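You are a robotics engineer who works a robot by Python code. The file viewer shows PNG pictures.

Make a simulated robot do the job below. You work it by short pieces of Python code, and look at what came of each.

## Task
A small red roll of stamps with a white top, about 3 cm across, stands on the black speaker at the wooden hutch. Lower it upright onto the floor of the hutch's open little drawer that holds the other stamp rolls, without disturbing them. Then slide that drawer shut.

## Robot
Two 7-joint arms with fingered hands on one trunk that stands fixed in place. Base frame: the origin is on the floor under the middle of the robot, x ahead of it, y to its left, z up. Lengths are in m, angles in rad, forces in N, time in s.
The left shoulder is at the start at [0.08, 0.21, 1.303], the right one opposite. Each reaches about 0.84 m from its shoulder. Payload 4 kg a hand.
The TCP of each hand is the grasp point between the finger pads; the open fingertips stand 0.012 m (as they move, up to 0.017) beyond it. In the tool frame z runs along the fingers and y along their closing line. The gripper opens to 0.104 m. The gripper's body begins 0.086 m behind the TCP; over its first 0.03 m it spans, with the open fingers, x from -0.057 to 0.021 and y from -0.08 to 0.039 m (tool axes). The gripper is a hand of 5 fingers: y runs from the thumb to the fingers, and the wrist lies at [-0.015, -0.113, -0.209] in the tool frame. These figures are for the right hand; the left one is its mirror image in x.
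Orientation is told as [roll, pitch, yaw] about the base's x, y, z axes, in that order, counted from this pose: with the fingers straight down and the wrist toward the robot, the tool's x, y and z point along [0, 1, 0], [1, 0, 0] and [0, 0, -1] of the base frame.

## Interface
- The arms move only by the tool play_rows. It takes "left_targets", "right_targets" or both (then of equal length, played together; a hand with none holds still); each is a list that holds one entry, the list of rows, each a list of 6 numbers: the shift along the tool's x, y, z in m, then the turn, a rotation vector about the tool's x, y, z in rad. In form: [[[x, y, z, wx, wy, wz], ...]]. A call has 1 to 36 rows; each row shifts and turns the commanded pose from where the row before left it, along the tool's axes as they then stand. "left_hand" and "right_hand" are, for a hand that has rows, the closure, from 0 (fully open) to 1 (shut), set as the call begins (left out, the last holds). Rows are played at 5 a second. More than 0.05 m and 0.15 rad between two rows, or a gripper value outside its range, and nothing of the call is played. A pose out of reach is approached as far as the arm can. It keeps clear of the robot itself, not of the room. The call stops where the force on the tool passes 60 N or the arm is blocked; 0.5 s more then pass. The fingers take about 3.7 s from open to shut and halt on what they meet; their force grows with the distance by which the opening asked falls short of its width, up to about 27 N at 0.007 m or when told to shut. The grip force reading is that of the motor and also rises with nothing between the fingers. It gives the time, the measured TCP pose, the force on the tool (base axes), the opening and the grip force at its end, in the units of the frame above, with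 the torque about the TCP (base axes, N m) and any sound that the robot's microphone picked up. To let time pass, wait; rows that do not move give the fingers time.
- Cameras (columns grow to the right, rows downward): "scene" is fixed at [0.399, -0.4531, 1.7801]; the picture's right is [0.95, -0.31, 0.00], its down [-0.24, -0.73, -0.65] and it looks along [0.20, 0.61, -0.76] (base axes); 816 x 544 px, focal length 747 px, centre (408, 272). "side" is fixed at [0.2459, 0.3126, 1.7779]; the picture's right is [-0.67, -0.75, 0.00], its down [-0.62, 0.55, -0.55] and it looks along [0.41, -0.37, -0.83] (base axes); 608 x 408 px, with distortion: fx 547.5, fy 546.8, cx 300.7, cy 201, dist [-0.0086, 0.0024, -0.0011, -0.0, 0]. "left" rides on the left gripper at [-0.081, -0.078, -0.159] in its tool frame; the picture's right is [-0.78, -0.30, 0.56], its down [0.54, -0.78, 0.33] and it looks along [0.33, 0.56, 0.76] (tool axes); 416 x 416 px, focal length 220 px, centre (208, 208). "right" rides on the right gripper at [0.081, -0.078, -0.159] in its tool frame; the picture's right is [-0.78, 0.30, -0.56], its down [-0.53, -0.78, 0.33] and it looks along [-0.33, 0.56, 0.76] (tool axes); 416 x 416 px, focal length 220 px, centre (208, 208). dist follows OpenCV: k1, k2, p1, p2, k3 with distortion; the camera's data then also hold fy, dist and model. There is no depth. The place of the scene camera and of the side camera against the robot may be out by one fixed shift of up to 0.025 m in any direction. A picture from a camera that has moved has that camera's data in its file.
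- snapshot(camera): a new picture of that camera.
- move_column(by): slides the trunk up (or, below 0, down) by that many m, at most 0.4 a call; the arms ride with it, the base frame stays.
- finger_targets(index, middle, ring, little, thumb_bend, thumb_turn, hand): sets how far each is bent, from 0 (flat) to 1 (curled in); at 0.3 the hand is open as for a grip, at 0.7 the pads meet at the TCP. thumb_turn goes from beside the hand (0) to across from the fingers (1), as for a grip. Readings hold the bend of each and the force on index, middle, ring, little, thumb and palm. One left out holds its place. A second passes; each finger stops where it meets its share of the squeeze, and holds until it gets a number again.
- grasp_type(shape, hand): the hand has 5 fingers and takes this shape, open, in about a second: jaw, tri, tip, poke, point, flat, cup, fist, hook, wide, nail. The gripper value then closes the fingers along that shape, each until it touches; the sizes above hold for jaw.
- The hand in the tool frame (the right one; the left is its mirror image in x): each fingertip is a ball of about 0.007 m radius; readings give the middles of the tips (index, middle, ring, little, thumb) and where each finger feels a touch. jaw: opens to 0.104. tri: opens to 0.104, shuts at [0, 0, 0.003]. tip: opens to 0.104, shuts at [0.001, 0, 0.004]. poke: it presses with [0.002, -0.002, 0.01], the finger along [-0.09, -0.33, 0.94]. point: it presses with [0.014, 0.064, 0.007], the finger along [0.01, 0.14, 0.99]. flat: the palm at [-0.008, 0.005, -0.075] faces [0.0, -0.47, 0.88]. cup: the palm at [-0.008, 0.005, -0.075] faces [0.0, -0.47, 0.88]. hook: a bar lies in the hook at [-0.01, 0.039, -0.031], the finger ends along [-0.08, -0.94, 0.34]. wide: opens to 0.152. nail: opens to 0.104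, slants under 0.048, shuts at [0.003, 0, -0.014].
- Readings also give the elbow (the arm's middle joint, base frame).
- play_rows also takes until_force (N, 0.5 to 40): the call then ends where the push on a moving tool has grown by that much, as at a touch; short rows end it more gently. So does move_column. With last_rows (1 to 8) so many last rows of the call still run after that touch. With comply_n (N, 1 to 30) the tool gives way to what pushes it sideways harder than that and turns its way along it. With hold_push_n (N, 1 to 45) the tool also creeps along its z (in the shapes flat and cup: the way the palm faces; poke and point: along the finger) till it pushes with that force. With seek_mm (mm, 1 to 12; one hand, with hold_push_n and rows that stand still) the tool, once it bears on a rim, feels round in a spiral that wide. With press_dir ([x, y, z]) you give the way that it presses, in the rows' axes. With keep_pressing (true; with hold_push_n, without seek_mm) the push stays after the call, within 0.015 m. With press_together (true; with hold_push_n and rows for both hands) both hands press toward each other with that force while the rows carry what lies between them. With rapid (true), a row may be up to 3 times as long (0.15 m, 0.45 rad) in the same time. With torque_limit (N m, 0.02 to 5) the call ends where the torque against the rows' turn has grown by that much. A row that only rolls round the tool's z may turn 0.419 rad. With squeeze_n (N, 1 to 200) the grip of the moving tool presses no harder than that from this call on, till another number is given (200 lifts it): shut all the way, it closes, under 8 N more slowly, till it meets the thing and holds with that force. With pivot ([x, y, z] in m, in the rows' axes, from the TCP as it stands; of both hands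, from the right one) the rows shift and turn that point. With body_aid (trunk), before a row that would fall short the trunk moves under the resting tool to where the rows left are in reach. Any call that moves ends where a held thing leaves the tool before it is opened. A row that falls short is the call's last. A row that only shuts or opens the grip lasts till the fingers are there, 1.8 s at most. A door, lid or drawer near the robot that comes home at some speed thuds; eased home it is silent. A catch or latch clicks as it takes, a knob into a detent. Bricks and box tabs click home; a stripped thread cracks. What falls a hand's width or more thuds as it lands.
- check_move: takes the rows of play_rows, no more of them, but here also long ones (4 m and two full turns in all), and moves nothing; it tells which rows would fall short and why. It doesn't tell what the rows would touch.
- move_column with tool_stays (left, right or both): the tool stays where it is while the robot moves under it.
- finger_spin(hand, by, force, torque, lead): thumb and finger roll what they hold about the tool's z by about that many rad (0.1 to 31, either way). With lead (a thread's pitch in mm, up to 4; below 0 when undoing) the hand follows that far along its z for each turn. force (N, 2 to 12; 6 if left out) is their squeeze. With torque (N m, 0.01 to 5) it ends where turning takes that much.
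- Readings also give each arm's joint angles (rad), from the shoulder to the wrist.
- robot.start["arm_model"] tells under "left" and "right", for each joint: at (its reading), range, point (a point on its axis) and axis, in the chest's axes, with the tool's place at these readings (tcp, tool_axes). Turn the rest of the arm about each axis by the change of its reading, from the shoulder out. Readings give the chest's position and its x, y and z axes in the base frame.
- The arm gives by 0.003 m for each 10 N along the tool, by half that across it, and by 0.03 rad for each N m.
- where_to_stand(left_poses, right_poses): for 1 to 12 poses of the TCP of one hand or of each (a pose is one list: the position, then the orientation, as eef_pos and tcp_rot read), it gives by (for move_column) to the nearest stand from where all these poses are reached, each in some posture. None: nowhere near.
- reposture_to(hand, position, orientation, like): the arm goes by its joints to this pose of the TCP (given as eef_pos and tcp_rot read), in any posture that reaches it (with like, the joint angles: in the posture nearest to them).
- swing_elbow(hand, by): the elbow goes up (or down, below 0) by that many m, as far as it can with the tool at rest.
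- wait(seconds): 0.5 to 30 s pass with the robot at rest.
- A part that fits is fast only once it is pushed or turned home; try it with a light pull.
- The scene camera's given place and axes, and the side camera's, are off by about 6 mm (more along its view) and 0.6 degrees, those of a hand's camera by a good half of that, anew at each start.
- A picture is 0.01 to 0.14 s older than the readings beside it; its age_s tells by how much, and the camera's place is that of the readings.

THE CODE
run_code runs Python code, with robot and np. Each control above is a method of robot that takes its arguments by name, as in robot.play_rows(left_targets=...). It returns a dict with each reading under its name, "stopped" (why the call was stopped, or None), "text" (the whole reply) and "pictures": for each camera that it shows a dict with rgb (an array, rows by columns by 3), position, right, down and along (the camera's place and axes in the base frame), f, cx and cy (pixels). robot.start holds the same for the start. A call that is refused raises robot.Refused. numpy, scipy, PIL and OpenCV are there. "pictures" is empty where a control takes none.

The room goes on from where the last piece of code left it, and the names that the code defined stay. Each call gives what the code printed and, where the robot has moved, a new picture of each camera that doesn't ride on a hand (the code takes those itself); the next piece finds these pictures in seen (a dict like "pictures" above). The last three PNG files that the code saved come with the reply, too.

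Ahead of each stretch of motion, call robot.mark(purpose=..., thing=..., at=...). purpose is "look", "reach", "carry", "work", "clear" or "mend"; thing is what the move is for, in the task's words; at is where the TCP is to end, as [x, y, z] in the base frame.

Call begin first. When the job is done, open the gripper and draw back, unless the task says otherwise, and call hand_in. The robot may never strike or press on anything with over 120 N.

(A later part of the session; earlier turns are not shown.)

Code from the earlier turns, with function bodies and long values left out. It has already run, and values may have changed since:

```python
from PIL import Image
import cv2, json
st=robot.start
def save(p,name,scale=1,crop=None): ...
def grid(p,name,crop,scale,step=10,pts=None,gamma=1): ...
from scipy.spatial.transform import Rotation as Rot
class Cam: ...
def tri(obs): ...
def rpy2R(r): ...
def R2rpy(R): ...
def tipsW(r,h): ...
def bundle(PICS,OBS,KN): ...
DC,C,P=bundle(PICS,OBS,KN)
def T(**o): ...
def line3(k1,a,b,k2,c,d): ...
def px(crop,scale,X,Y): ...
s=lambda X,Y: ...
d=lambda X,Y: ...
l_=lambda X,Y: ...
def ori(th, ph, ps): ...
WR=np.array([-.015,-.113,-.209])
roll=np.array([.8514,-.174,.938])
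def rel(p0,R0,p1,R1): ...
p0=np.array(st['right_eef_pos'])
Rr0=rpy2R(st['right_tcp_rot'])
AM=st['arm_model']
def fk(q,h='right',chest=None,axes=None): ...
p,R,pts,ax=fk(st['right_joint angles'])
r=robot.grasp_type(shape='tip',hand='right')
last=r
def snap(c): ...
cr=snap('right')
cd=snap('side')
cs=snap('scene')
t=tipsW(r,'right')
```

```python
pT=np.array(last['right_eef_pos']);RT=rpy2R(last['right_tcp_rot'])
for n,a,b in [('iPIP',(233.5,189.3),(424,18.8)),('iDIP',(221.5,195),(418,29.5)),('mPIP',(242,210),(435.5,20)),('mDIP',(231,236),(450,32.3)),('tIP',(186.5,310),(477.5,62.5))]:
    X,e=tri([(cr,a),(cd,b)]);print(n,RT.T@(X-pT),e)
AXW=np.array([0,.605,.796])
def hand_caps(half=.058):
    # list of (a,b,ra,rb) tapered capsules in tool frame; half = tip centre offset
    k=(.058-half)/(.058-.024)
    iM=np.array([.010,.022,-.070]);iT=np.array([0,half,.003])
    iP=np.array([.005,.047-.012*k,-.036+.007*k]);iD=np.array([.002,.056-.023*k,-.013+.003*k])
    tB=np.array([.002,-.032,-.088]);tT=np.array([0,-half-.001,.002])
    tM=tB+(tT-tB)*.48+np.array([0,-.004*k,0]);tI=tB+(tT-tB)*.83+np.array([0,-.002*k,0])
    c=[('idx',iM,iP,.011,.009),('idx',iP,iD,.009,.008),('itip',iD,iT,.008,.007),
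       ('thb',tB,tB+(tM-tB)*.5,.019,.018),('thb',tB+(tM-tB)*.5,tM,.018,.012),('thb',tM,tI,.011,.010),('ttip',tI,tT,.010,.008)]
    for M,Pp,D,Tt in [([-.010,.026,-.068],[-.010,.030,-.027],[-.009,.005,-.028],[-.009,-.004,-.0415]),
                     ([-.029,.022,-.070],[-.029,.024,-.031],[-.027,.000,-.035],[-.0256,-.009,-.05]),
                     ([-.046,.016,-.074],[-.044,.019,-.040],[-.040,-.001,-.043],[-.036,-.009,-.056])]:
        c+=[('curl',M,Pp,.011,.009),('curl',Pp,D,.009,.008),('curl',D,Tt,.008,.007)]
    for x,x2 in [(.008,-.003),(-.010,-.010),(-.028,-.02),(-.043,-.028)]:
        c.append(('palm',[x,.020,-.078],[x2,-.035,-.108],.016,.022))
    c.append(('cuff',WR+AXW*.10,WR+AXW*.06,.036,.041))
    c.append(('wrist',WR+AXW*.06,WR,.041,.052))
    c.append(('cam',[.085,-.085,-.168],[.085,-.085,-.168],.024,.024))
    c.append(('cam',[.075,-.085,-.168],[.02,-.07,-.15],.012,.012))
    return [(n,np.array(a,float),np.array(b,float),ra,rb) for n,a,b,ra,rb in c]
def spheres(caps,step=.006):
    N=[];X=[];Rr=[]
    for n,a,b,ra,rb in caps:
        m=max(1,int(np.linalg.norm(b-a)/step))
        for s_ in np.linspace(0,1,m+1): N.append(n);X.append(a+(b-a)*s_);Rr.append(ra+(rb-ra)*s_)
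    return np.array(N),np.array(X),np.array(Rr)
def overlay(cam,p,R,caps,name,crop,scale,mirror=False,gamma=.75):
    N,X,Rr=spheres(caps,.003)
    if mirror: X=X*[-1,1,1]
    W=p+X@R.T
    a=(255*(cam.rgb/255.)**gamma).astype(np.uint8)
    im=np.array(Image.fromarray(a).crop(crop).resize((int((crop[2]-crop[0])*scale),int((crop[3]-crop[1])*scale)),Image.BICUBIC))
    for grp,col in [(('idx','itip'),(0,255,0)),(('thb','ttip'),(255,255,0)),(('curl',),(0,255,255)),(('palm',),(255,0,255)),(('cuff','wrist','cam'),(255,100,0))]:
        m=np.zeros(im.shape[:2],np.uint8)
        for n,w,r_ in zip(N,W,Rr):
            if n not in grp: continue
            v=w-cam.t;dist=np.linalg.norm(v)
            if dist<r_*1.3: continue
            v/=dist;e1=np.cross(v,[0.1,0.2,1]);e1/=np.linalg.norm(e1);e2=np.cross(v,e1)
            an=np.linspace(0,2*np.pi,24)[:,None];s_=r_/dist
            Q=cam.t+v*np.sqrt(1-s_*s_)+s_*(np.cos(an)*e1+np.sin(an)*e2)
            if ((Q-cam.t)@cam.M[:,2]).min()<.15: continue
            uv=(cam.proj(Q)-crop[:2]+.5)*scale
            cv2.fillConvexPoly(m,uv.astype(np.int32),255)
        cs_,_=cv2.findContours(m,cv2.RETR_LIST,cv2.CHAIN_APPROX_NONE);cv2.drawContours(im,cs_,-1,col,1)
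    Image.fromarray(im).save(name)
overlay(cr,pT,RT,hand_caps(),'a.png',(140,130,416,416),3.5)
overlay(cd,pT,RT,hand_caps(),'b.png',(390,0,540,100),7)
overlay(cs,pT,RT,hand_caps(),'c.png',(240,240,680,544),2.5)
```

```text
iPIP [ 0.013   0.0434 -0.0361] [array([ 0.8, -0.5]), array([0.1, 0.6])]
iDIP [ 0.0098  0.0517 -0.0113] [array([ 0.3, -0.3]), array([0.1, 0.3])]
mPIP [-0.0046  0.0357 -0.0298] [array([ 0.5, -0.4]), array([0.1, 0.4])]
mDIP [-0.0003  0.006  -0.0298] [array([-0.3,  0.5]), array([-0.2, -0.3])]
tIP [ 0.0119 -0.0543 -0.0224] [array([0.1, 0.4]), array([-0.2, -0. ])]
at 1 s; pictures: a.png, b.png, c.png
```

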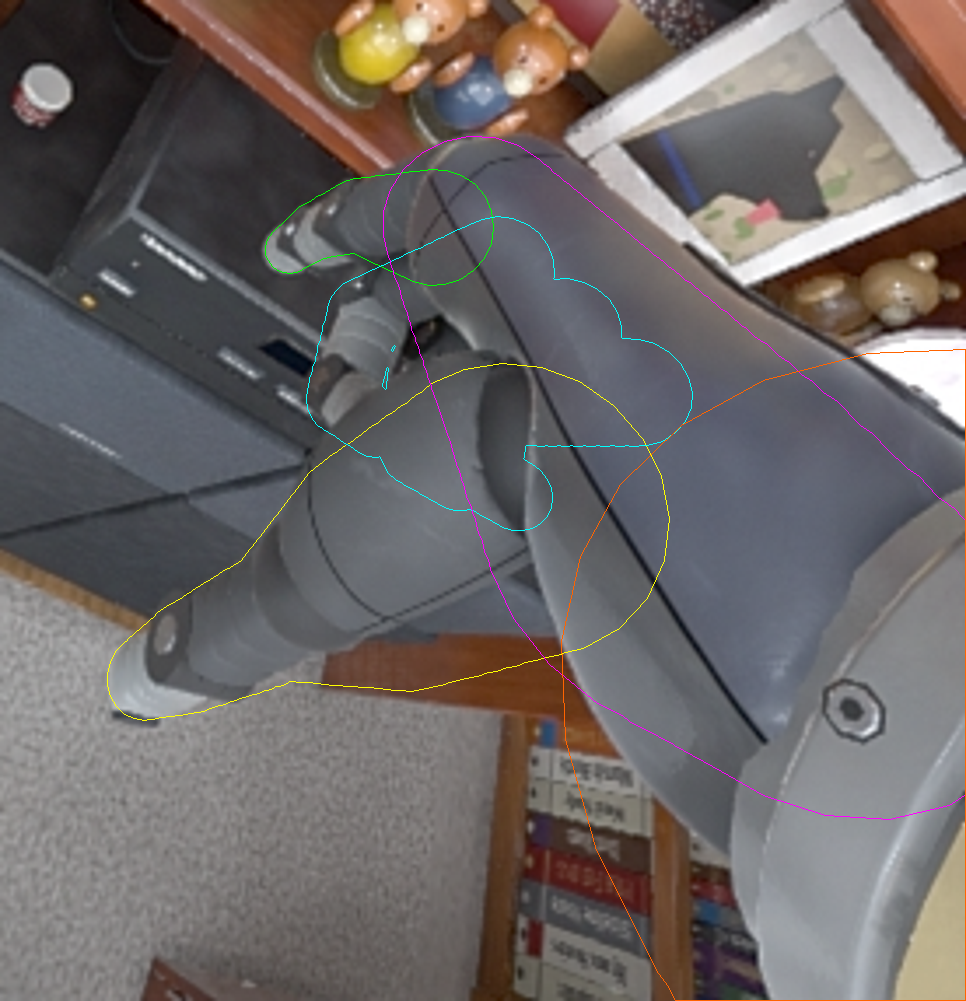

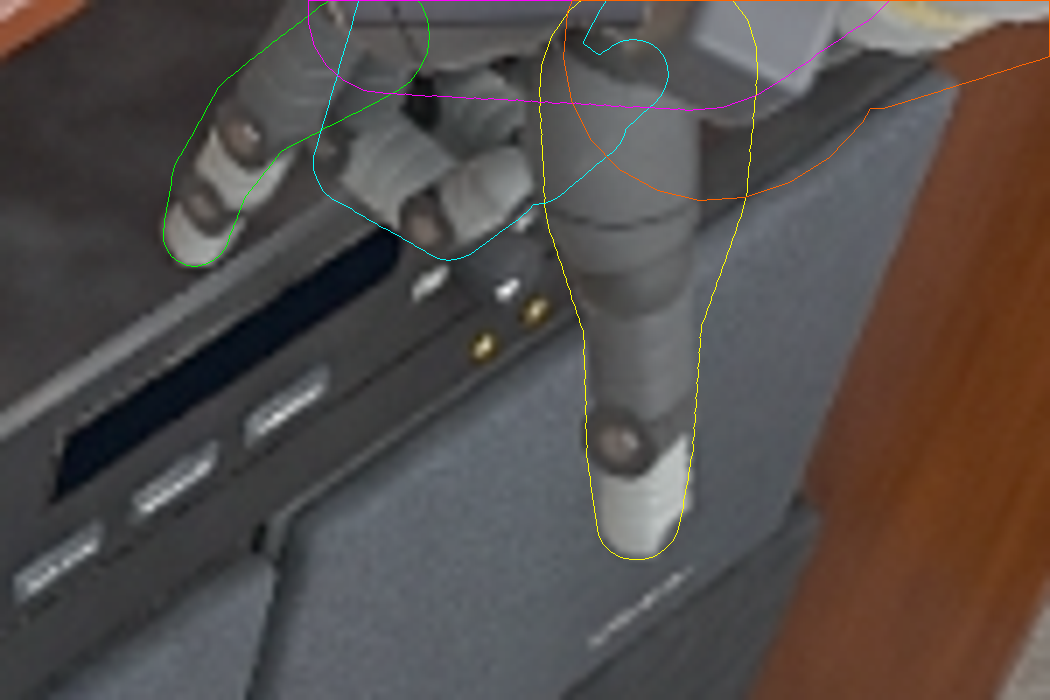

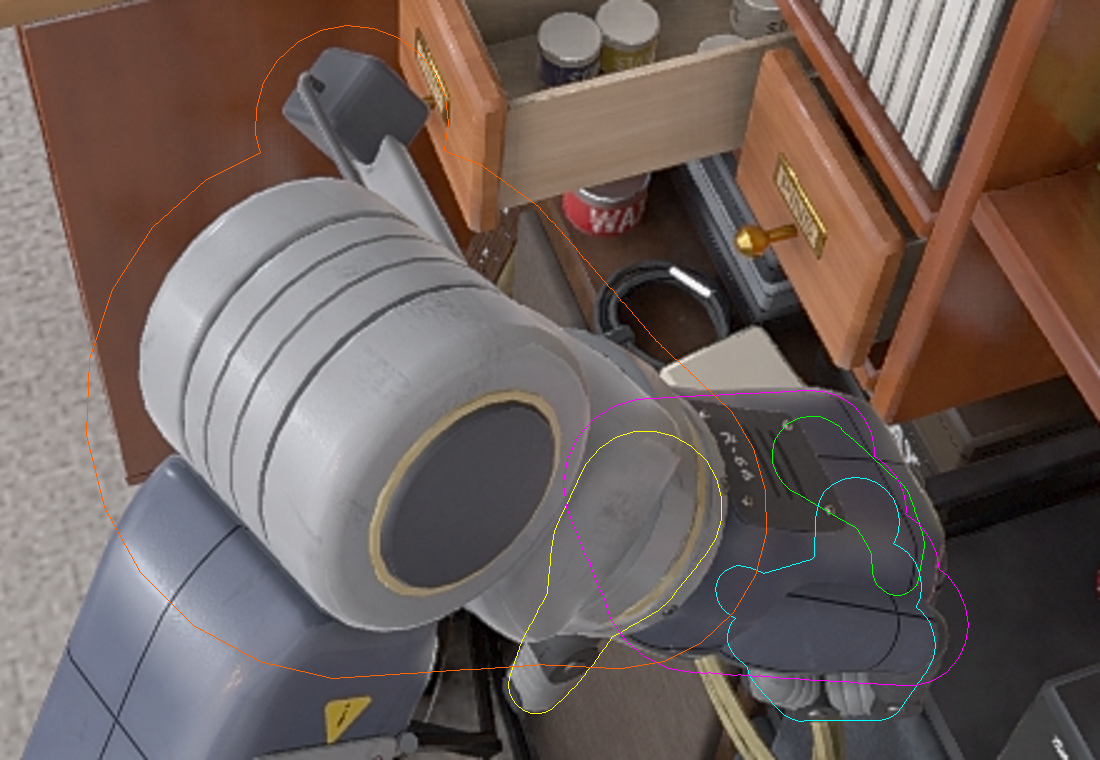

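```python
def hand_caps(half=.058):
    k=(.058-half)/(.058-.024)
    iM=np.array([.010,.024,-.072]);iT=np.array([0,half,.003])
    iP=np.array([.005,.044-.008*k,-.036+.003*k]);iD=np.array([.002,.053-.021*k,-.012+.002*k])
    tB=np.array([.003,-.025,-.086]);tT=np.array([0,-half-.001,.002])
    tM=tB+(tT-tB)*.45+np.array([0,-.006*k,0]);tI=tB+(tT-tB)*.75+np.array([0,-.003-.002*k,0])
    c=[('idx',iM,iP,.011,.009),('idx',iP,iD,.009,.008),('itip',iD,iT,.008,.007),
       ('thb',tB,tB+(tM-tB)*.5,.015,.015),('thb',tB+(tM-tB)*.5,tM,.015,.011),('thb',tM,tI,.010,.0095),('ttip',tI,tT,.0095,.008)]
    for M,Pp,D,Tt in [([-.010,.028,-.070],[-.012,.035,-.030],[-.009,.006,-.030],[-.009,-.004,-.0415]),
                     ([-.029,.024,-.072],[-.029,.027,-.033],[-.027,.000,-.036],[-.0256,-.009,-.05]),
                     ([-.045,.014,-.076],[-.044,.019,-.042],[-.040,-.001,-.044],[-.036,-.009,-.056])]:
        c+=[('curl',M,Pp,.011,.009),('curl',Pp,D,.009,.008),('curl',D,Tt,.008,.007)]
    for x,y,x2 in [(.008,.021,.0),(-.010,.023,-.010),(-.028,.02,-.02),(-.043,.013,-.028)]:
        c.append(('palm',[x,y,-.081],[x2,-.036,-.110],.016,.022))
    for a in np.linspace(0,2*np.pi,12,endpoint=False):
        e=np.cos(a)*np.array([1,0,0])+np.sin(a)*np.array([0,.796,-.605])
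        c.append(('cuff',WR+AXW*.095+e*.022,WR+AXW*.06+e*.025,.011,.012))
    c.append(('wrist',WR+AXW*.06,WR,.037,.048))
    c.append(('cam',[.083,-.083,-.166],[.083,-.083,-.166],.021,.021))
    c.append(('cam',[.075,-.085,-.168],[.02,-.07,-.15],.010,.012))
    return [(n,np.array(a,float),np.array(b,float),ra,rb) for n,a,b,ra,rb in c]
BOX={
'spk':([.726,-.7,0],[1.0,-.118,.921]),
'amp':([.724,-.7,.92],[1.0,-.242,1.058]),
'shelf':([.750,-.9,1.152],[1.0,-.09,1.175]),
'hutchL':([.750,-.091,.988],[1.0,.066,1.37]),
'hutchU':([.750,-.091,1.105],[1.0,.335,1.37]),
'hutchL2':([.750,.178,.988],[1.0,.335,1.37]),
'shelf2':([.750,-.9,1.345],[1.0,.335,1.39]),
'drR':([.734,-.067,1.012],[.75,.056,1.112]),
'drL':([.734,.188,1.012],[.75,.312,1.112]),
'knobR':([.702,-.014,1.036],[.735,.004,1.054]),
'coil':([.66,-.16,.78],[.73,-.04,.965]),
'coil2':([.66,-.21,.78],[.70,.0,.935]),
'front':([.596,.061,1.012],[.610,.184,1.112]),
'front2':([.61,.069,1.015],[.616,.175,1.096]),
'wallR':([.61,.0685,1.015],[.83,.0735,1.096]),
'wallL':([.61,.1705,1.015],[.83,.1755,1.096]),
'knobM':([.562,.113,1.036],[.6,.132,1.054]),
}
CYL={n:P[n][:2].copy() for n in ('A','B','C','Dk')}
def sdf(W,skip=()):
    out={}
    for n,(lo,hi) in BOX.items():
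        if n in skip: continue
        q=np.maximum(np.array(lo)-W,W-np.array(hi))
        out[n]=np.linalg.norm(np.maximum(q,0),axis=1)+np.minimum(q.max(1),0)
    for n,c in CYL.items():
        if n in skip: continue
        q=np.stack([np.linalg.norm(W[:,:2]-c,axis=1)-.017,np.abs(W[:,2]-1.035)-.0135],1)
        out[n]=np.linalg.norm(np.maximum(q,0),axis=1)+np.minimum(q.max(1),0)
    return out
SP=spheres(hand_caps(.028))
def clear(p,R,SP=SP,skip=(),top=4):
    N,X,Rr=SP;o=sdf(p+X@R.T,skip);res=[]
    for n,dd in o.items():
        i=np.argmin(dd-Rr);res.append((round(float(dd[i]-Rr[i]),4),n,str(N[i])))
    return sorted(res)[:top]
def rollclear(x,y):
    return min([np.hypot(x-c[0],y-c[1])-.034 for c in CYL.values()]+[y-.017-.0735,x-.017-.616,.1705-.017-y])
from scipy.optimize import minimize
def best(th,ph,z=1.039):
    def f(v):
        R=ori(th,ph,v[2]*1000);p=np.array([v[0],v[1],z])-R@[0,0,.003]
        N,X,Rr=SP;o=sdf(p+X@R.T,skip=('spk','amp','shelf','coil','coil2','knobR','shelf2','C'))
        return -min(min((dd-Rr).min() for dd in o.values()),rollclear(v[0],v[1]))
    rs=[minimize(f,x0,method='Nelder-Mead',options=dict(xatol=3e-4,fatol=1e-4,initial_simplex=np.array(x0)+np.r_[np.zeros((1,3)),np.eye(3)*[.01,.005,.015]])) for x0 in ([.68,.1,0],[.66,.1,.03],[.69,.1,.04],[.65,.1,-.03])]
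    b=min(rs,key=lambda r:r.fun);v=b.x;R=ori(th,ph,v[2]*1000)
    w=R@(WR-[0,0,.003])
    print(th,ph,'reach %.3f'%(.7722-np.hypot(*w[:2])),'clr %.4f'%-b.fun,v*[1,1,1000],clear(np.array([v[0],v[1],z])-R@[0,0,.003],R,top=3))
for th,ph in [(0,20),(0,30),(0,40),(0,45),(8,25),(8,32),(8,38),(15,22),(15,28),(15,34),(22,15),(22,25),(28,20)]: best(th,ph)
```

```text
0 20 reach 0.645 clr 0.0031 [ 0.6919  0.1075 11.133 ] [(0.0031, 'B', 'idx'), (0.0031, 'Dk', 'idx'), (0.0032, 'wallR', 'curl')]
0 30 reach 0.626 clr 0.0051 [0.6824 0.1024 0.6124] [(0.0051, 'B', 'idx'), (0.0051, 'Dk', 'idx'), (0.0051, 'wallR', 'curl')]
0 40 reach 0.604 clr 0.0013 [  0.6778   0.0919 -15.8105] [(0.0013, 'wallL', 'palm'), (0.0013, 'wallR', 'curl'), (0.0053, 'Dk', 'idx')]
0 45 reach 0.593 clr -0.0022 [ 0.6917  0.0883 19.434 ] [(-0.0022, 'wallL', 'palm'), (-0.0022, 'wallR', 'ttip'), (0.0003, 'front', 'palm')]
8 25 reach 0.613 clr 0.0046 [0.6897 0.1052 9.4811] [(0.0046, 'B', 'idx'), (0.0046, 'Dk', 'itip'), (0.0046, 'wallR', 'curl')]
8 32 reach 0.602 clr 0.0062 [0.6836 0.1006 0.6308] [(0.0062, 'Dk', 'idx'), (0.0062, 'wallL', 'palm'), (0.0062, 'wallR', 'curl')]
8 38 reach 0.591 clr 0.0028 [0.6867 0.0933 5.1175] [(0.0028, 'wallL', 'palm'), (0.0029, 'front', 'palm'), (0.0031, 'Dk', 'idx')]
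15 22 reach 0.598 clr 0.0030 [0.6925 0.1083 5.5285] [(0.003, 'wallR', 'curl'), (0.0033, 'front', 'palm'), (0.0035, 'Dk', 'itip')]
15 28 reach 0.591 clr 0.0048 [ 0.6863  0.1037 -7.2545] [(0.0048, 'A', 'thb'), (0.0048, 'front', 'palm'), (0.0048, 'wallR', 'curl')]
15 34 reach 0.583 clr 0.0004 [  0.6632   0.0918 -22.0642] [(0.0004, 'front', 'palm'), (0.0004, 'wallL', 'thb'), (0.0004, 'wallR', 'curl')]
22 15 reach 0.585 clr -0.0002 [  0.6675   0.1021 -44.7036] [(-0.0002, 'wallL', 'thb'), (-0.0002, 'wallR', 'curl'), (-0.0001, 'front', 'palm')]
22 25 reach 0.578 clr -0.0008 [  0.6701   0.0955 -33.4484] [(-0.0008, 'wallL', 'thb'), (-0.0008, 'wallR', 'curl'), (-0.0007, 'front', 'cuff')]
28 20 reach 0.568 clr -0.0040 [  0.6759   0.0939 -44.564 ] [(-0.004, 'front', 'palm'), (-0.004, 'wallR', 'itip'), (-0.0039, 'A', 'thb')]
at 1 s; pictures: none, as the robot has not moved
```

```python
def best(th,ph,z=1.039,rmax=.592):
    def f(v):
        R=ori(th,ph,v[2]*1000);p=np.array([v[0],v[1],z])-R@[0,0,.003]
        N,X,Rr=SP;o=sdf(p+X@R.T,skip=('spk','amp','shelf','coil','coil2','knobR','shelf2','C'))
        w=p+R@WR;re=np.hypot(w[0]-.08,w[1]+.21)
        return -min(min((dd-Rr).min() for dd in o.values()),rollclear(v[0],v[1]))+max(0,re-rmax)
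    rs=[minimize(f,x0,method='Nelder-Mead',options=dict(xatol=3e-4,fatol=1e-4,initial_simplex=np.array(x0)+np.r_[np.zeros((1,3)),np.eye(3)*[.01,.005,.015]])) for x0 in ([.68,.1,0.01],[.66,.1,.01],[.69,.1,.03])]
    b=min(rs,key=lambda r:r.fun);v=b.x;R=ori(th,ph,v[2]*1000)
    w=R@(WR-[0,0,.003])
    print(th,ph,'reach %.3f'%(.7722-np.hypot(*w[:2])),'clr %.4f'%-b.fun,v*[1,1,1000],clear(np.array([v[0],v[1],z])-R@[0,0,.003],R,top=6))
for th,ph in [(6,36),(8,34),(10,31),(10,34),(12,29),(12,32),(14,30)]: best(th,ph)
for ps in (25,30,35,40,45):
    R=ori(10,33,ps);p=roll-R@[0,0,.003];w=p+R@WR
    print(ps,np.hypot(w[0]-.08,w[1]+.21),w,clear(p,R,spheres(hand_caps(.035))),clear(p+[0,0,.035],R,spheres(hand_caps(.035)),top=3))
def ik(p,R,q0,h='right',dz=0):
    q=np.array(q0,float);rg=np.array(AM[h]['range']);c=np.array(st['chest position'])+[0,0,dz]
    for it in range(200):
        pp,RR,pts,ax=fk(q,h,c)
        e=np.r_[p-pp,.2*Rot.from_matrix(R@RR.T).as_rotvec()]
        if np.linalg.norm(e)<2e-4:break
        J=np.vstack([np.cross(ax,pp-pts).T,.2*ax.T])
        dq=J.T@np.linalg.solve(J@J.T+1e-4*np.eye(6),e);dq*=min(1,.15/np.abs(dq).max())
        q=np.clip(q+dq,rg[:,0],rg[:,1])
    return q,np.linalg.norm(e),pts[3]
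q=st['right_joint angles']
for p,R,dz in [([.62,-.22,1.04],ori(5,15,15),-.18),([.72,-.18,1.01],ori(10,33,35),-.18),(roll,ori(10,33,35),-.18),([.7,-.17,1.0],ori(10,33,35),-.18),([.68,-.05,1.14],ori(10,33,25),-.06),([.685,.1,1.14],ori(10,33,12),-.06),([.685,.1,1.04],ori(10,33,12),-.06)]:
    q,e,el=ik(np.array(p),R,q,dz=dz);print(q,round(e,4),el)
```

```text
6 36 reach 0.599 clr 0.0023 [ 0.6907  0.0937 14.9167] [(0.0023, 'Dk', 'itip'), (0.0023, 'front', 'palm'), (0.0048, 'wallL', 'palm'), (0.0053, 'wallR', 'ttip'), (0.0064, 'B', 'idx'), (0.0111, 'front2', 'palm')]
8 34 reach 0.598 clr 0.0025 [ 0.6898  0.0935 11.5238] [(0.0025, 'Dk', 'itip'), (0.0025, 'front', 'palm'), (0.0039, 'wallR', 'curl'), (0.0085, 'wallL', 'palm'), (0.0092, 'B', 'idx'), (0.0116, 'front2', 'palm')]
10 31 reach 0.599 clr 0.0034 [ 0.6925  0.1056 11.5482] [(0.0034, 'Dk', 'itip'), (0.0034, 'front', 'palm'), (0.0035, 'wallL', 'palm'), (0.0037, 'B', 'idx'), (0.0096, 'A', 'thb'), (0.0115, 'wallR', 'curl')]
10 34 reach 0.594 clr 0.0013 [ 0.6942  0.1027 13.3525] [(0.0013, 'front', 'palm'), (0.0013, 'wallL', 'palm'), (0.0014, 'Dk', 'itip'), (0.005, 'B', 'idx'), (0.0099, 'front2', 'palm'), (0.0106, 'A', 'thb')]
12 29 reach 0.597 clr 0.0033 [0.6926 0.1072 8.3506] [(0.0033, 'Dk', 'itip'), (0.0033, 'front', 'palm'), (0.005, 'B', 'idx'), (0.0057, 'wallL', 'palm'), (0.0071, 'A', 'thb'), (0.0101, 'wallR', 'curl')]
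12 32 reach 0.592 clr 0.0015 [ 0.6953  0.107  11.3589] [(0.0015, 'Dk', 'itip'), (0.0015, 'front', 'palm'), (0.0015, 'wallL', 'palm'), (0.0045, 'B', 'idx'), (0.0064, 'A', 'thb'), (0.0102, 'front2', 'palm')]
14 30 reach 0.591 clr 0.0012 [0.6954 0.1083 8.5394] [(0.0012, 'front', 'palm'), (0.0013, 'Dk', 'itip'), (0.0038, 'wallL', 'palm'), (0.0044, 'A', 'thb'), (0.0058, 'B', 'idx'), (0.01, 'front2', 'palm')]
25 0.6017146872463798 [ 0.6778 -0.1414  1.1015] [(0.0036, 'spk', 'ttip'), (0.0156, 'hutchL', 'palm'), (0.0192, 'drR', 'cam'), (0.0308, 'hutchU', 'wrist')] [(0.0135, 'shelf', 'wrist'), (0.0156, 'hutchL', 'palm'), (0.0192, 'drR', 'cam')]
30 0.5979987234109683 [ 0.6756 -0.1567  1.1015] [(0.0036, 'spk', 'ttip'), (0.017, 'hutchL', 'palm'), (0.0304, 'drR', 'cam'), (0.0327, 'coil', 'cam')] [(0.015, 'shelf', 'wrist'), (0.017, 'hutchL', 'palm'), (0.0304, 'drR', 'cam')]
35 0.5959856279914268 [ 0.6748 -0.1721  1.1015] [(0.0036, 'spk', 'ttip'), (0.0187, 'hutchL', 'palm'), (0.0327, 'coil', 'cam'), (0.0358, 'amp', 'wrist')] [(0.0156, 'shelf', 'wrist'), (0.0187, 'hutchL', 'palm'), (0.0386, 'spk', 'ttip')]
40 0.5957080194546741 [ 0.6753 -0.1875  1.1015] [(0.0036, 'spk', 'ttip'), (0.0209, 'hutchL', 'palm'), (0.0243, 'amp', 'wrist'), (0.0327, 'coil', 'cam')] [(0.0155, 'shelf', 'wrist'), (0.0209, 'hutchL', 'palm'), (0.0375, 'amp', 'ttip')]
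45 0.5971704262477165 [ 0.6771 -0.2028  1.1015] [(0.0036, 'spk', 'ttip'), (0.0129, 'amp', 'wrist'), (0.0234, 'hutchL', 'palm'), (0.0327, 'coil', 'cam')] [(0.0146, 'shelf', 'wrist'), (0.0234, 'hutchL', 'palm'), (0.0308, 'amp', 'cuff')]
[ 0.5657  1.349  -0.8526  1.4685  0.7174 -1.6019  0.1745] 0.0 [ 0.3162 -0.3776  1.0447]
[ 0.4424  1.3229 -0.9982  1.2262  0.6086 -1.1388 -0.1506] 0.0 [ 0.3329 -0.3482  1.0395]
[-0.0213  1.4979 -0.8985  0.1019  0.8342 -0.5803 -0.6274] 0.0001 [ 0.3783 -0.219   1.0893]
[ 0.4704  1.2891 -1.0346  1.3289  0.5763 -1.1723 -0.0841] 0.0001 [ 0.3262 -0.3543  1.0304]
[ 0.1089  1.3989 -1.0814  1.2072  0.3672 -1.4261  0.2886] 0.0 [ 0.37   -0.2591  1.183 ]
[-0.5623  1.6016 -1.1302  0.3192  0.2457 -1.358   0.5182] 0.0001 [ 0.3434 -0.065   1.2443]
[-0.5518  1.4314 -1.1722  0.3367  0.199  -1.2635  0.662 ] 0.0001 [ 0.3416 -0.0702  1.1942]
at 1 s; pictures: none, as the robot has not moved
```

```python
from scipy.spatial.transform import Slerp
from scipy.interpolate import PchipInterpolator
def pose(r,h='right'): return np.array(r[h+'_eef_pos']),rpy2R(r[h+'_tcp_rot'])
def path(start,wps,n,ease=True):
    ps=np.array([start[0]]+[np.array(w[0],float) for w in wps]);Rs=Rot.from_matrix([start[1]]+[w[1] for w in wps])
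    dl=np.linalg.norm(np.diff(ps,axis=0),axis=1)+.1*(Rs[:-1].inv()*Rs[1:]).magnitude()+1e-6
    u=np.r_[0,np.cumsum(dl)];u/=u[-1]
    t=np.linspace(0,1,n+1);s_=(.5*t+.5*(3*t*t-2*t**3)) if ease else t
    s_=np.clip(s_,0,1)
    return list(zip(PchipInterpolator(u,ps)(s_),Slerp(u,Rs)(s_).as_matrix()))
def rows(pp): return [[[float(x) for x in rel(a[0],a[1],b[0],b[1])] for a,b in zip(pp[:-1],pp[1:])]]
def show(r,h='right'):
    print('t',r['time_s'],'stopped',r['stopped'])
    for k in ('eef_pos','tcp_rot','wrist_force','torque','finger_gap','finger_force','bend','finger forces','fingertips','joint angles','elbow'): print(' ',k,r.get(h+'_'+k))
    print('  deg',np.degrees(r[h+'_tcp_rot']),'chest',r['chest position'])
    known=set(st.keys())
    for ln in r['text'].split('\n'):
        if ln.split(':')[0] not in known: print('  >>',ln)
pre=np.array([.765,-.176,.985]);Rg=ori(9,36,39)
robot.mark(purpose='reach',thing='red roll of stamps',at=list(pre))
r=robot.move_column(by=-.18);last=r;show(r)
pr=path(pose(r),[([.67,-.195,1.02],ori(7,28,31)),(pre,Rg)],14)
pl0=pose(r,'left');pl=path(pl0,[(pl0[0]+[-.06,.18,0],rpy2R([0,0,-.15]))],14)
print([clear(p,R,spheres(hand_caps(.05)),top=1)[0] for p,R in pr[6:]])
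print(robot.check_move(right_targets=rows(pr),left_targets=rows(pl))['text'])
```

```text
t 3.8 stopped None
  eef_pos [0.5614, -0.2498, 1.0603]
  tcp_rot [0.0, 0.002, 0.0]
  wrist_force [-0.6, 0.4, -0.2]
  torque [-0.01, -0.01, -0.02]
  finger_gap 0.1038
  finger_force 0.0
  bend [0.3, 0.93, 0.95, 0.96, 0.3, 0.97]
  finger forces [0.1, 0.0, 0.1, 0.0, 0.0, 0.1]
  fingertips [[0.0001, 0.0584, 0.002], [-0.0089, -0.0037, -0.0468], [-0.0247, -0.0066, -0.0551], [-0.0357, -0.0077, -0.0616], [-0.0001, -0.0598, 0.0029]]
  joint angles [0.653, 1.346, -0.688, 1.567, 0.833, -1.859, 0.429]
  elbow [0.3034, -0.3959, 1.0409]
  deg [0.     0.1146 0.    ] chest [0.0029, -0.0009, 1.1225]
[(0.0617, 'amp', 'itip'), (0.0563, 'amp', 'curl'), (0.048, 'amp', 'curl'), (0.0413, 'amp', 'curl'), (0.0387, 'amp', 'curl'), (0.0376, 'amp', 'curl'), (0.0323, 'amp', 'ttip'), (0.026, 'amp', 'ttip'), (0.0214, 'hutchL', 'palm')]
every row is in reach
left fingertips at the last pose, as now bent (base frame): [[0.417, 0.374, 1.122], [0.421, 0.39, 1.121], [0.424, 0.407, 1.125], [0.423, 0.422, 1.144], [0.302, 0.397, 1.123]]
right fingertips at the last pose, as now bent (base frame): [[0.809, -0.14, 0.993], [0.742, -0.166, 1.028], [0.743, -0.176, 1.043], [0.744, -0.182, 1.055], [0.718, -0.213, 0.975]]
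at 4 s; pictures: scene, side
```

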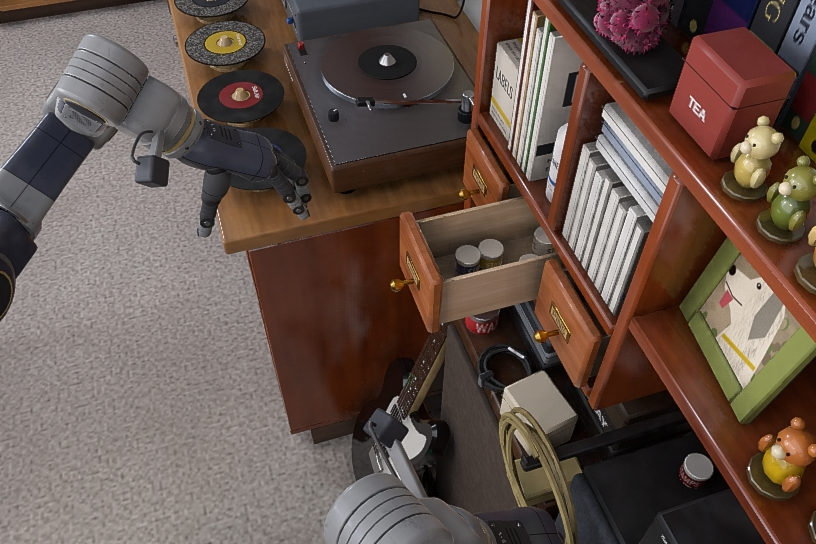

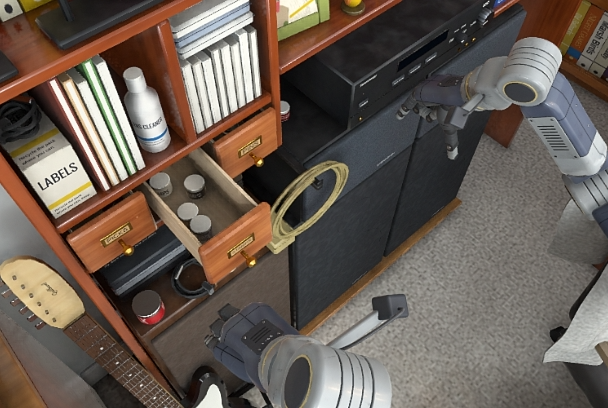

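```python
r1=last;cr1=snap('right');cl1=snap('left');cd1=snap('side');cs1=snap('scene')
def wire(cam,name,crop,scale,boxes=None,gamma=.75,extra=None):
    a=(255*(cam.rgb/255.)**gamma).astype(np.uint8)
    im=np.array(Image.fromarray(a).crop(crop).resize((int((crop[2]-crop[0])*scale),int((crop[3]-crop[1])*scale)),Image.BICUBIC))
    def pl(Q,col):
        Q=np.array(Q);Q=Q[(Q-cam.t)@cam.M[:,2]>.02]
        if len(Q)>1: cv2.polylines(im,[((cam.proj(Q)-crop[:2]+.5)*scale).astype(np.int32)],False,col,1)
    import itertools
    for n in (boxes if boxes is not None else BOX):
        b=np.array(BOX[n])
        for ax in range(3):
            o=[i for i in range(3) if i!=ax]
            for i,j in itertools.product((0,1),(0,1)):
                Q=np.zeros((20,3));Q[:,ax]=np.linspace(b[0,ax],b[1,ax],20);Q[:,o[0]]=b[i,o[0]];Q[:,o[1]]=b[j,o[1]];pl(Q,(0,255,0))
    an=np.linspace(0,2*np.pi,40);ci=np.c_[np.cos(an),np.sin(an),0*an]*.017
    for c in [P[n] for n in ('A','B','C','Dk','roll')]+list(extra or []):
        pl(c+ci,(0,255,255));pl(c+ci-[0,0,.027],(255,255,0))
    Image.fromarray(im).save(name)
wire(cr1,'a.png',(0,0,300,260),4,['spk','amp','shelf','hutchL'],gamma=.6)
wire(cd1,'b.png',(130,135,300,300),7,['front','wallL','wallR'])
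overlay(cs1,*pose(r1,'left'),hand_caps(),'c.png',(40,20,330,250),4,mirror=True)
```

```text
at 7 s; pictures: a.png, b.png, c.png
```

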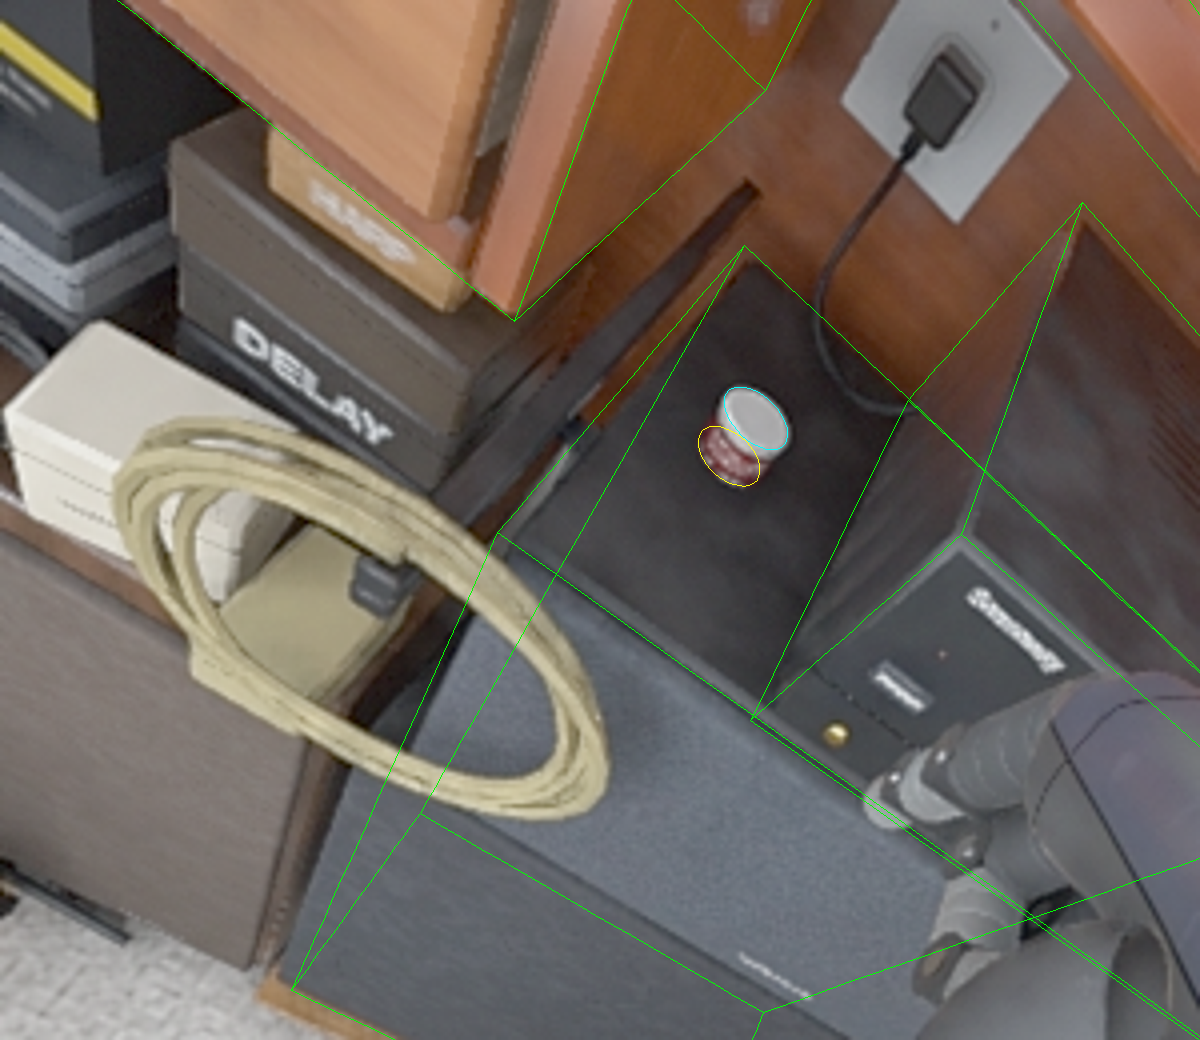

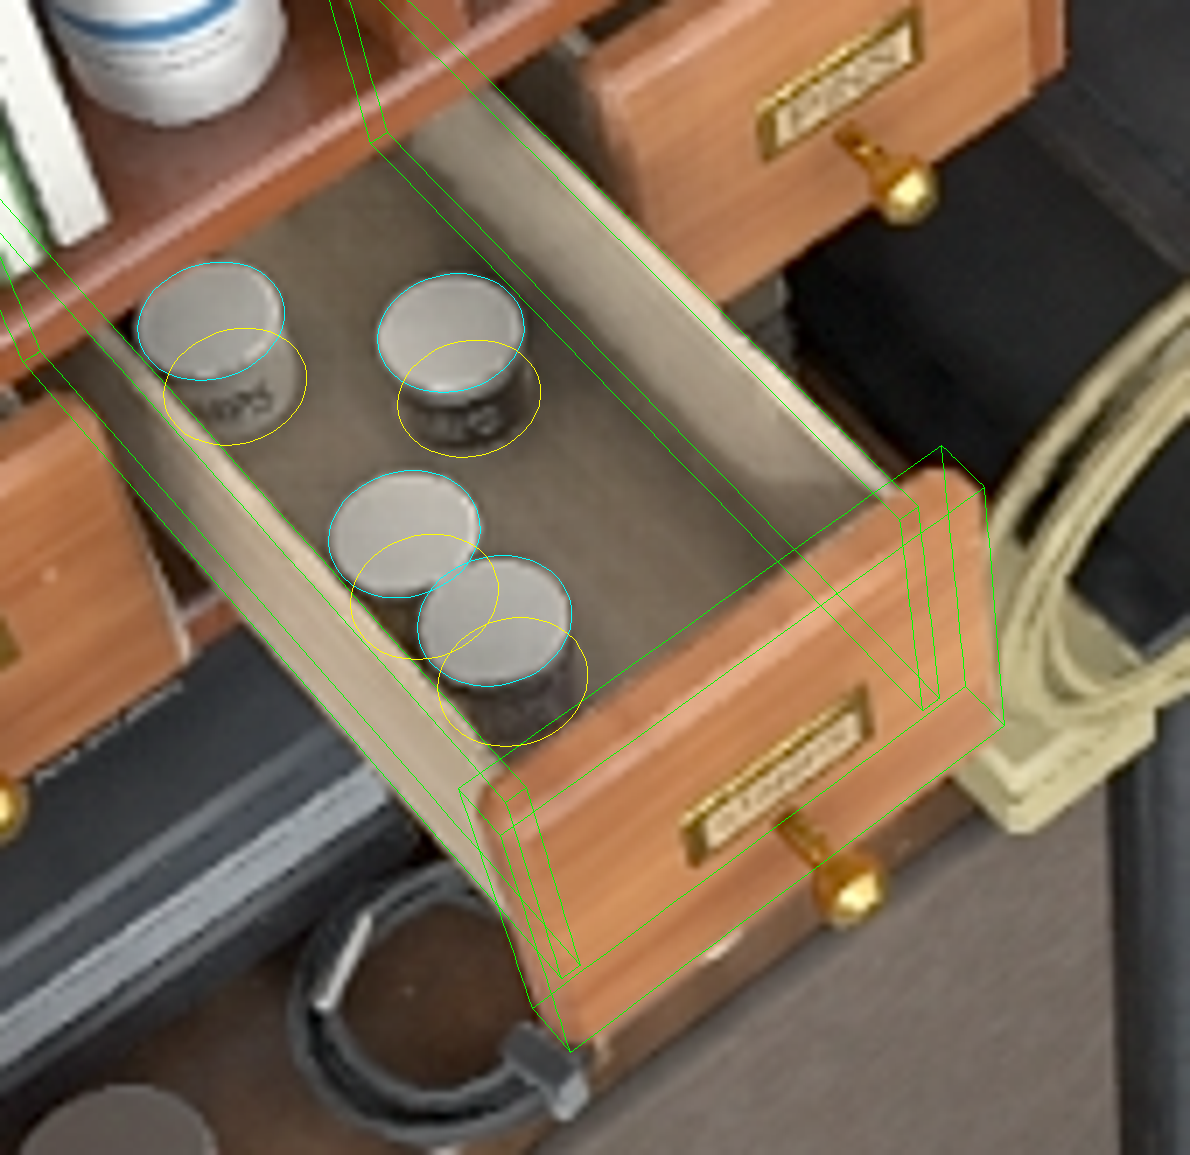

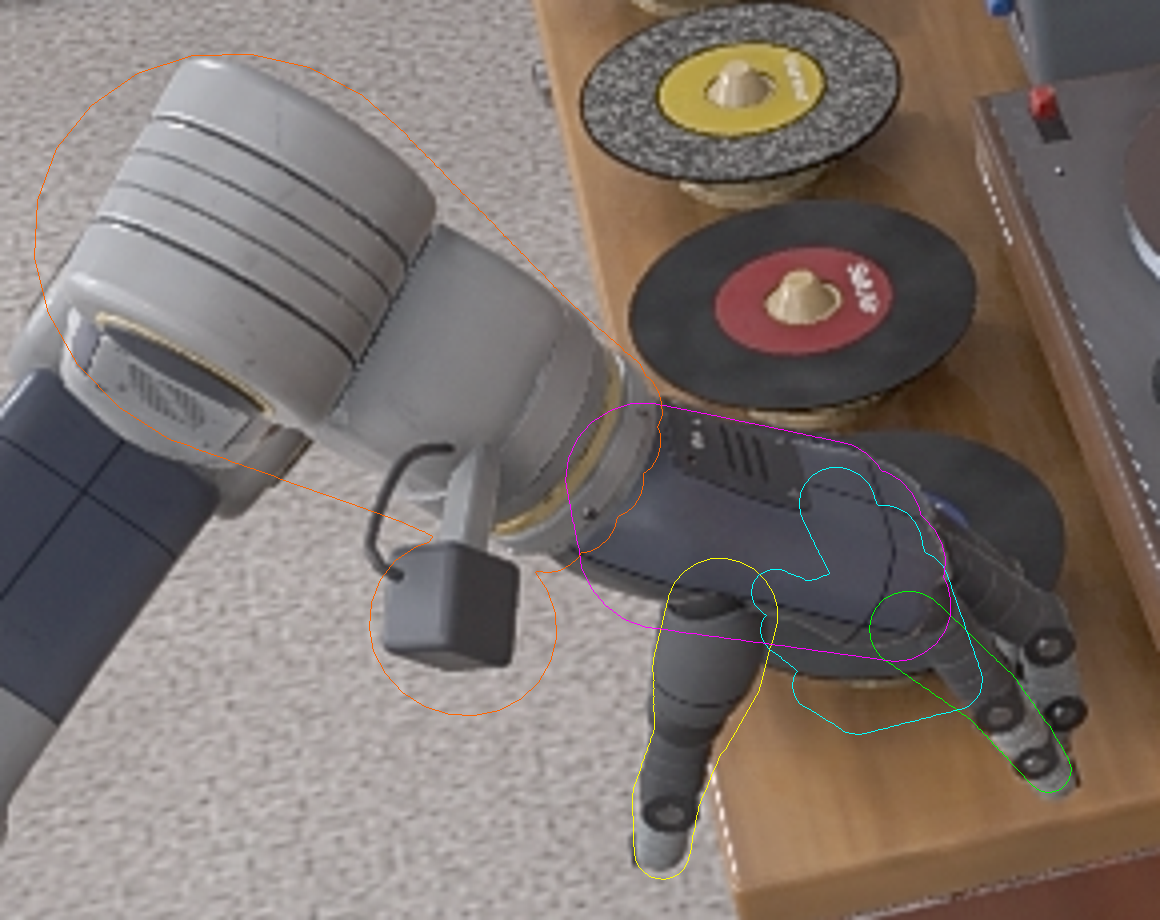

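```python
r=robot.play_rows(right_targets=rows(pr),left_targets=rows(pl),right_hand=.5);last=r;show(r)
r2=r;cr2=snap('right');cl2=snap('left');cd2=snap('side');cs2=snap('scene')
wire(cr2,'a.png',(100,80,340,320),5,['spk','amp','shelf','hutchL'],gamma=.6)
overlay(cd2,*pose(r),hand_caps(.033),'b.png',(270,70,470,220),6)
overlay(cs2,*pose(r),hand_caps(.033),'c.png',(420,370,730,544),4)
```

```text
t 11.2 stopped None
  eef_pos [0.763, -0.1757, 0.9873]
  tcp_rot [-0.629, -0.158, 0.681]
  wrist_force [0.4, 0.0, -0.3]
  torque [0.0, 0.03, 0.01]
  finger_gap 0.0505
  finger_force 0.1
  bend [0.5, 0.93, 0.95, 0.96, 0.51, 1.0]
  finger forces [0.0, 0.0, 0.1, 0.0, 0.1, 0.1]
  fingertips [[-0.0002, 0.033, 0.0042], [-0.0089, -0.0037, -0.0468], [-0.0247, -0.0066, -0.0551], [-0.0372, -0.0079, -0.0617], [0.0, -0.0338, 0.0027]]
  joint angles [0.361, 1.321, -0.993, 1.026, 0.616, -0.984, -0.293]
  elbow [0.3426, -0.3279, 1.0375]
  deg [-36.039   -9.0527  39.0184] chest [0.0016, 0.0018, 1.1226]
  >> left joints allow a turn about the tool's z of: [1.222, -0.698]
  >> right joints allow a turn about the tool's z of: [1.92, -0.873]
at 11 s; pictures: scene, side, a.png, b.png, c.png
```

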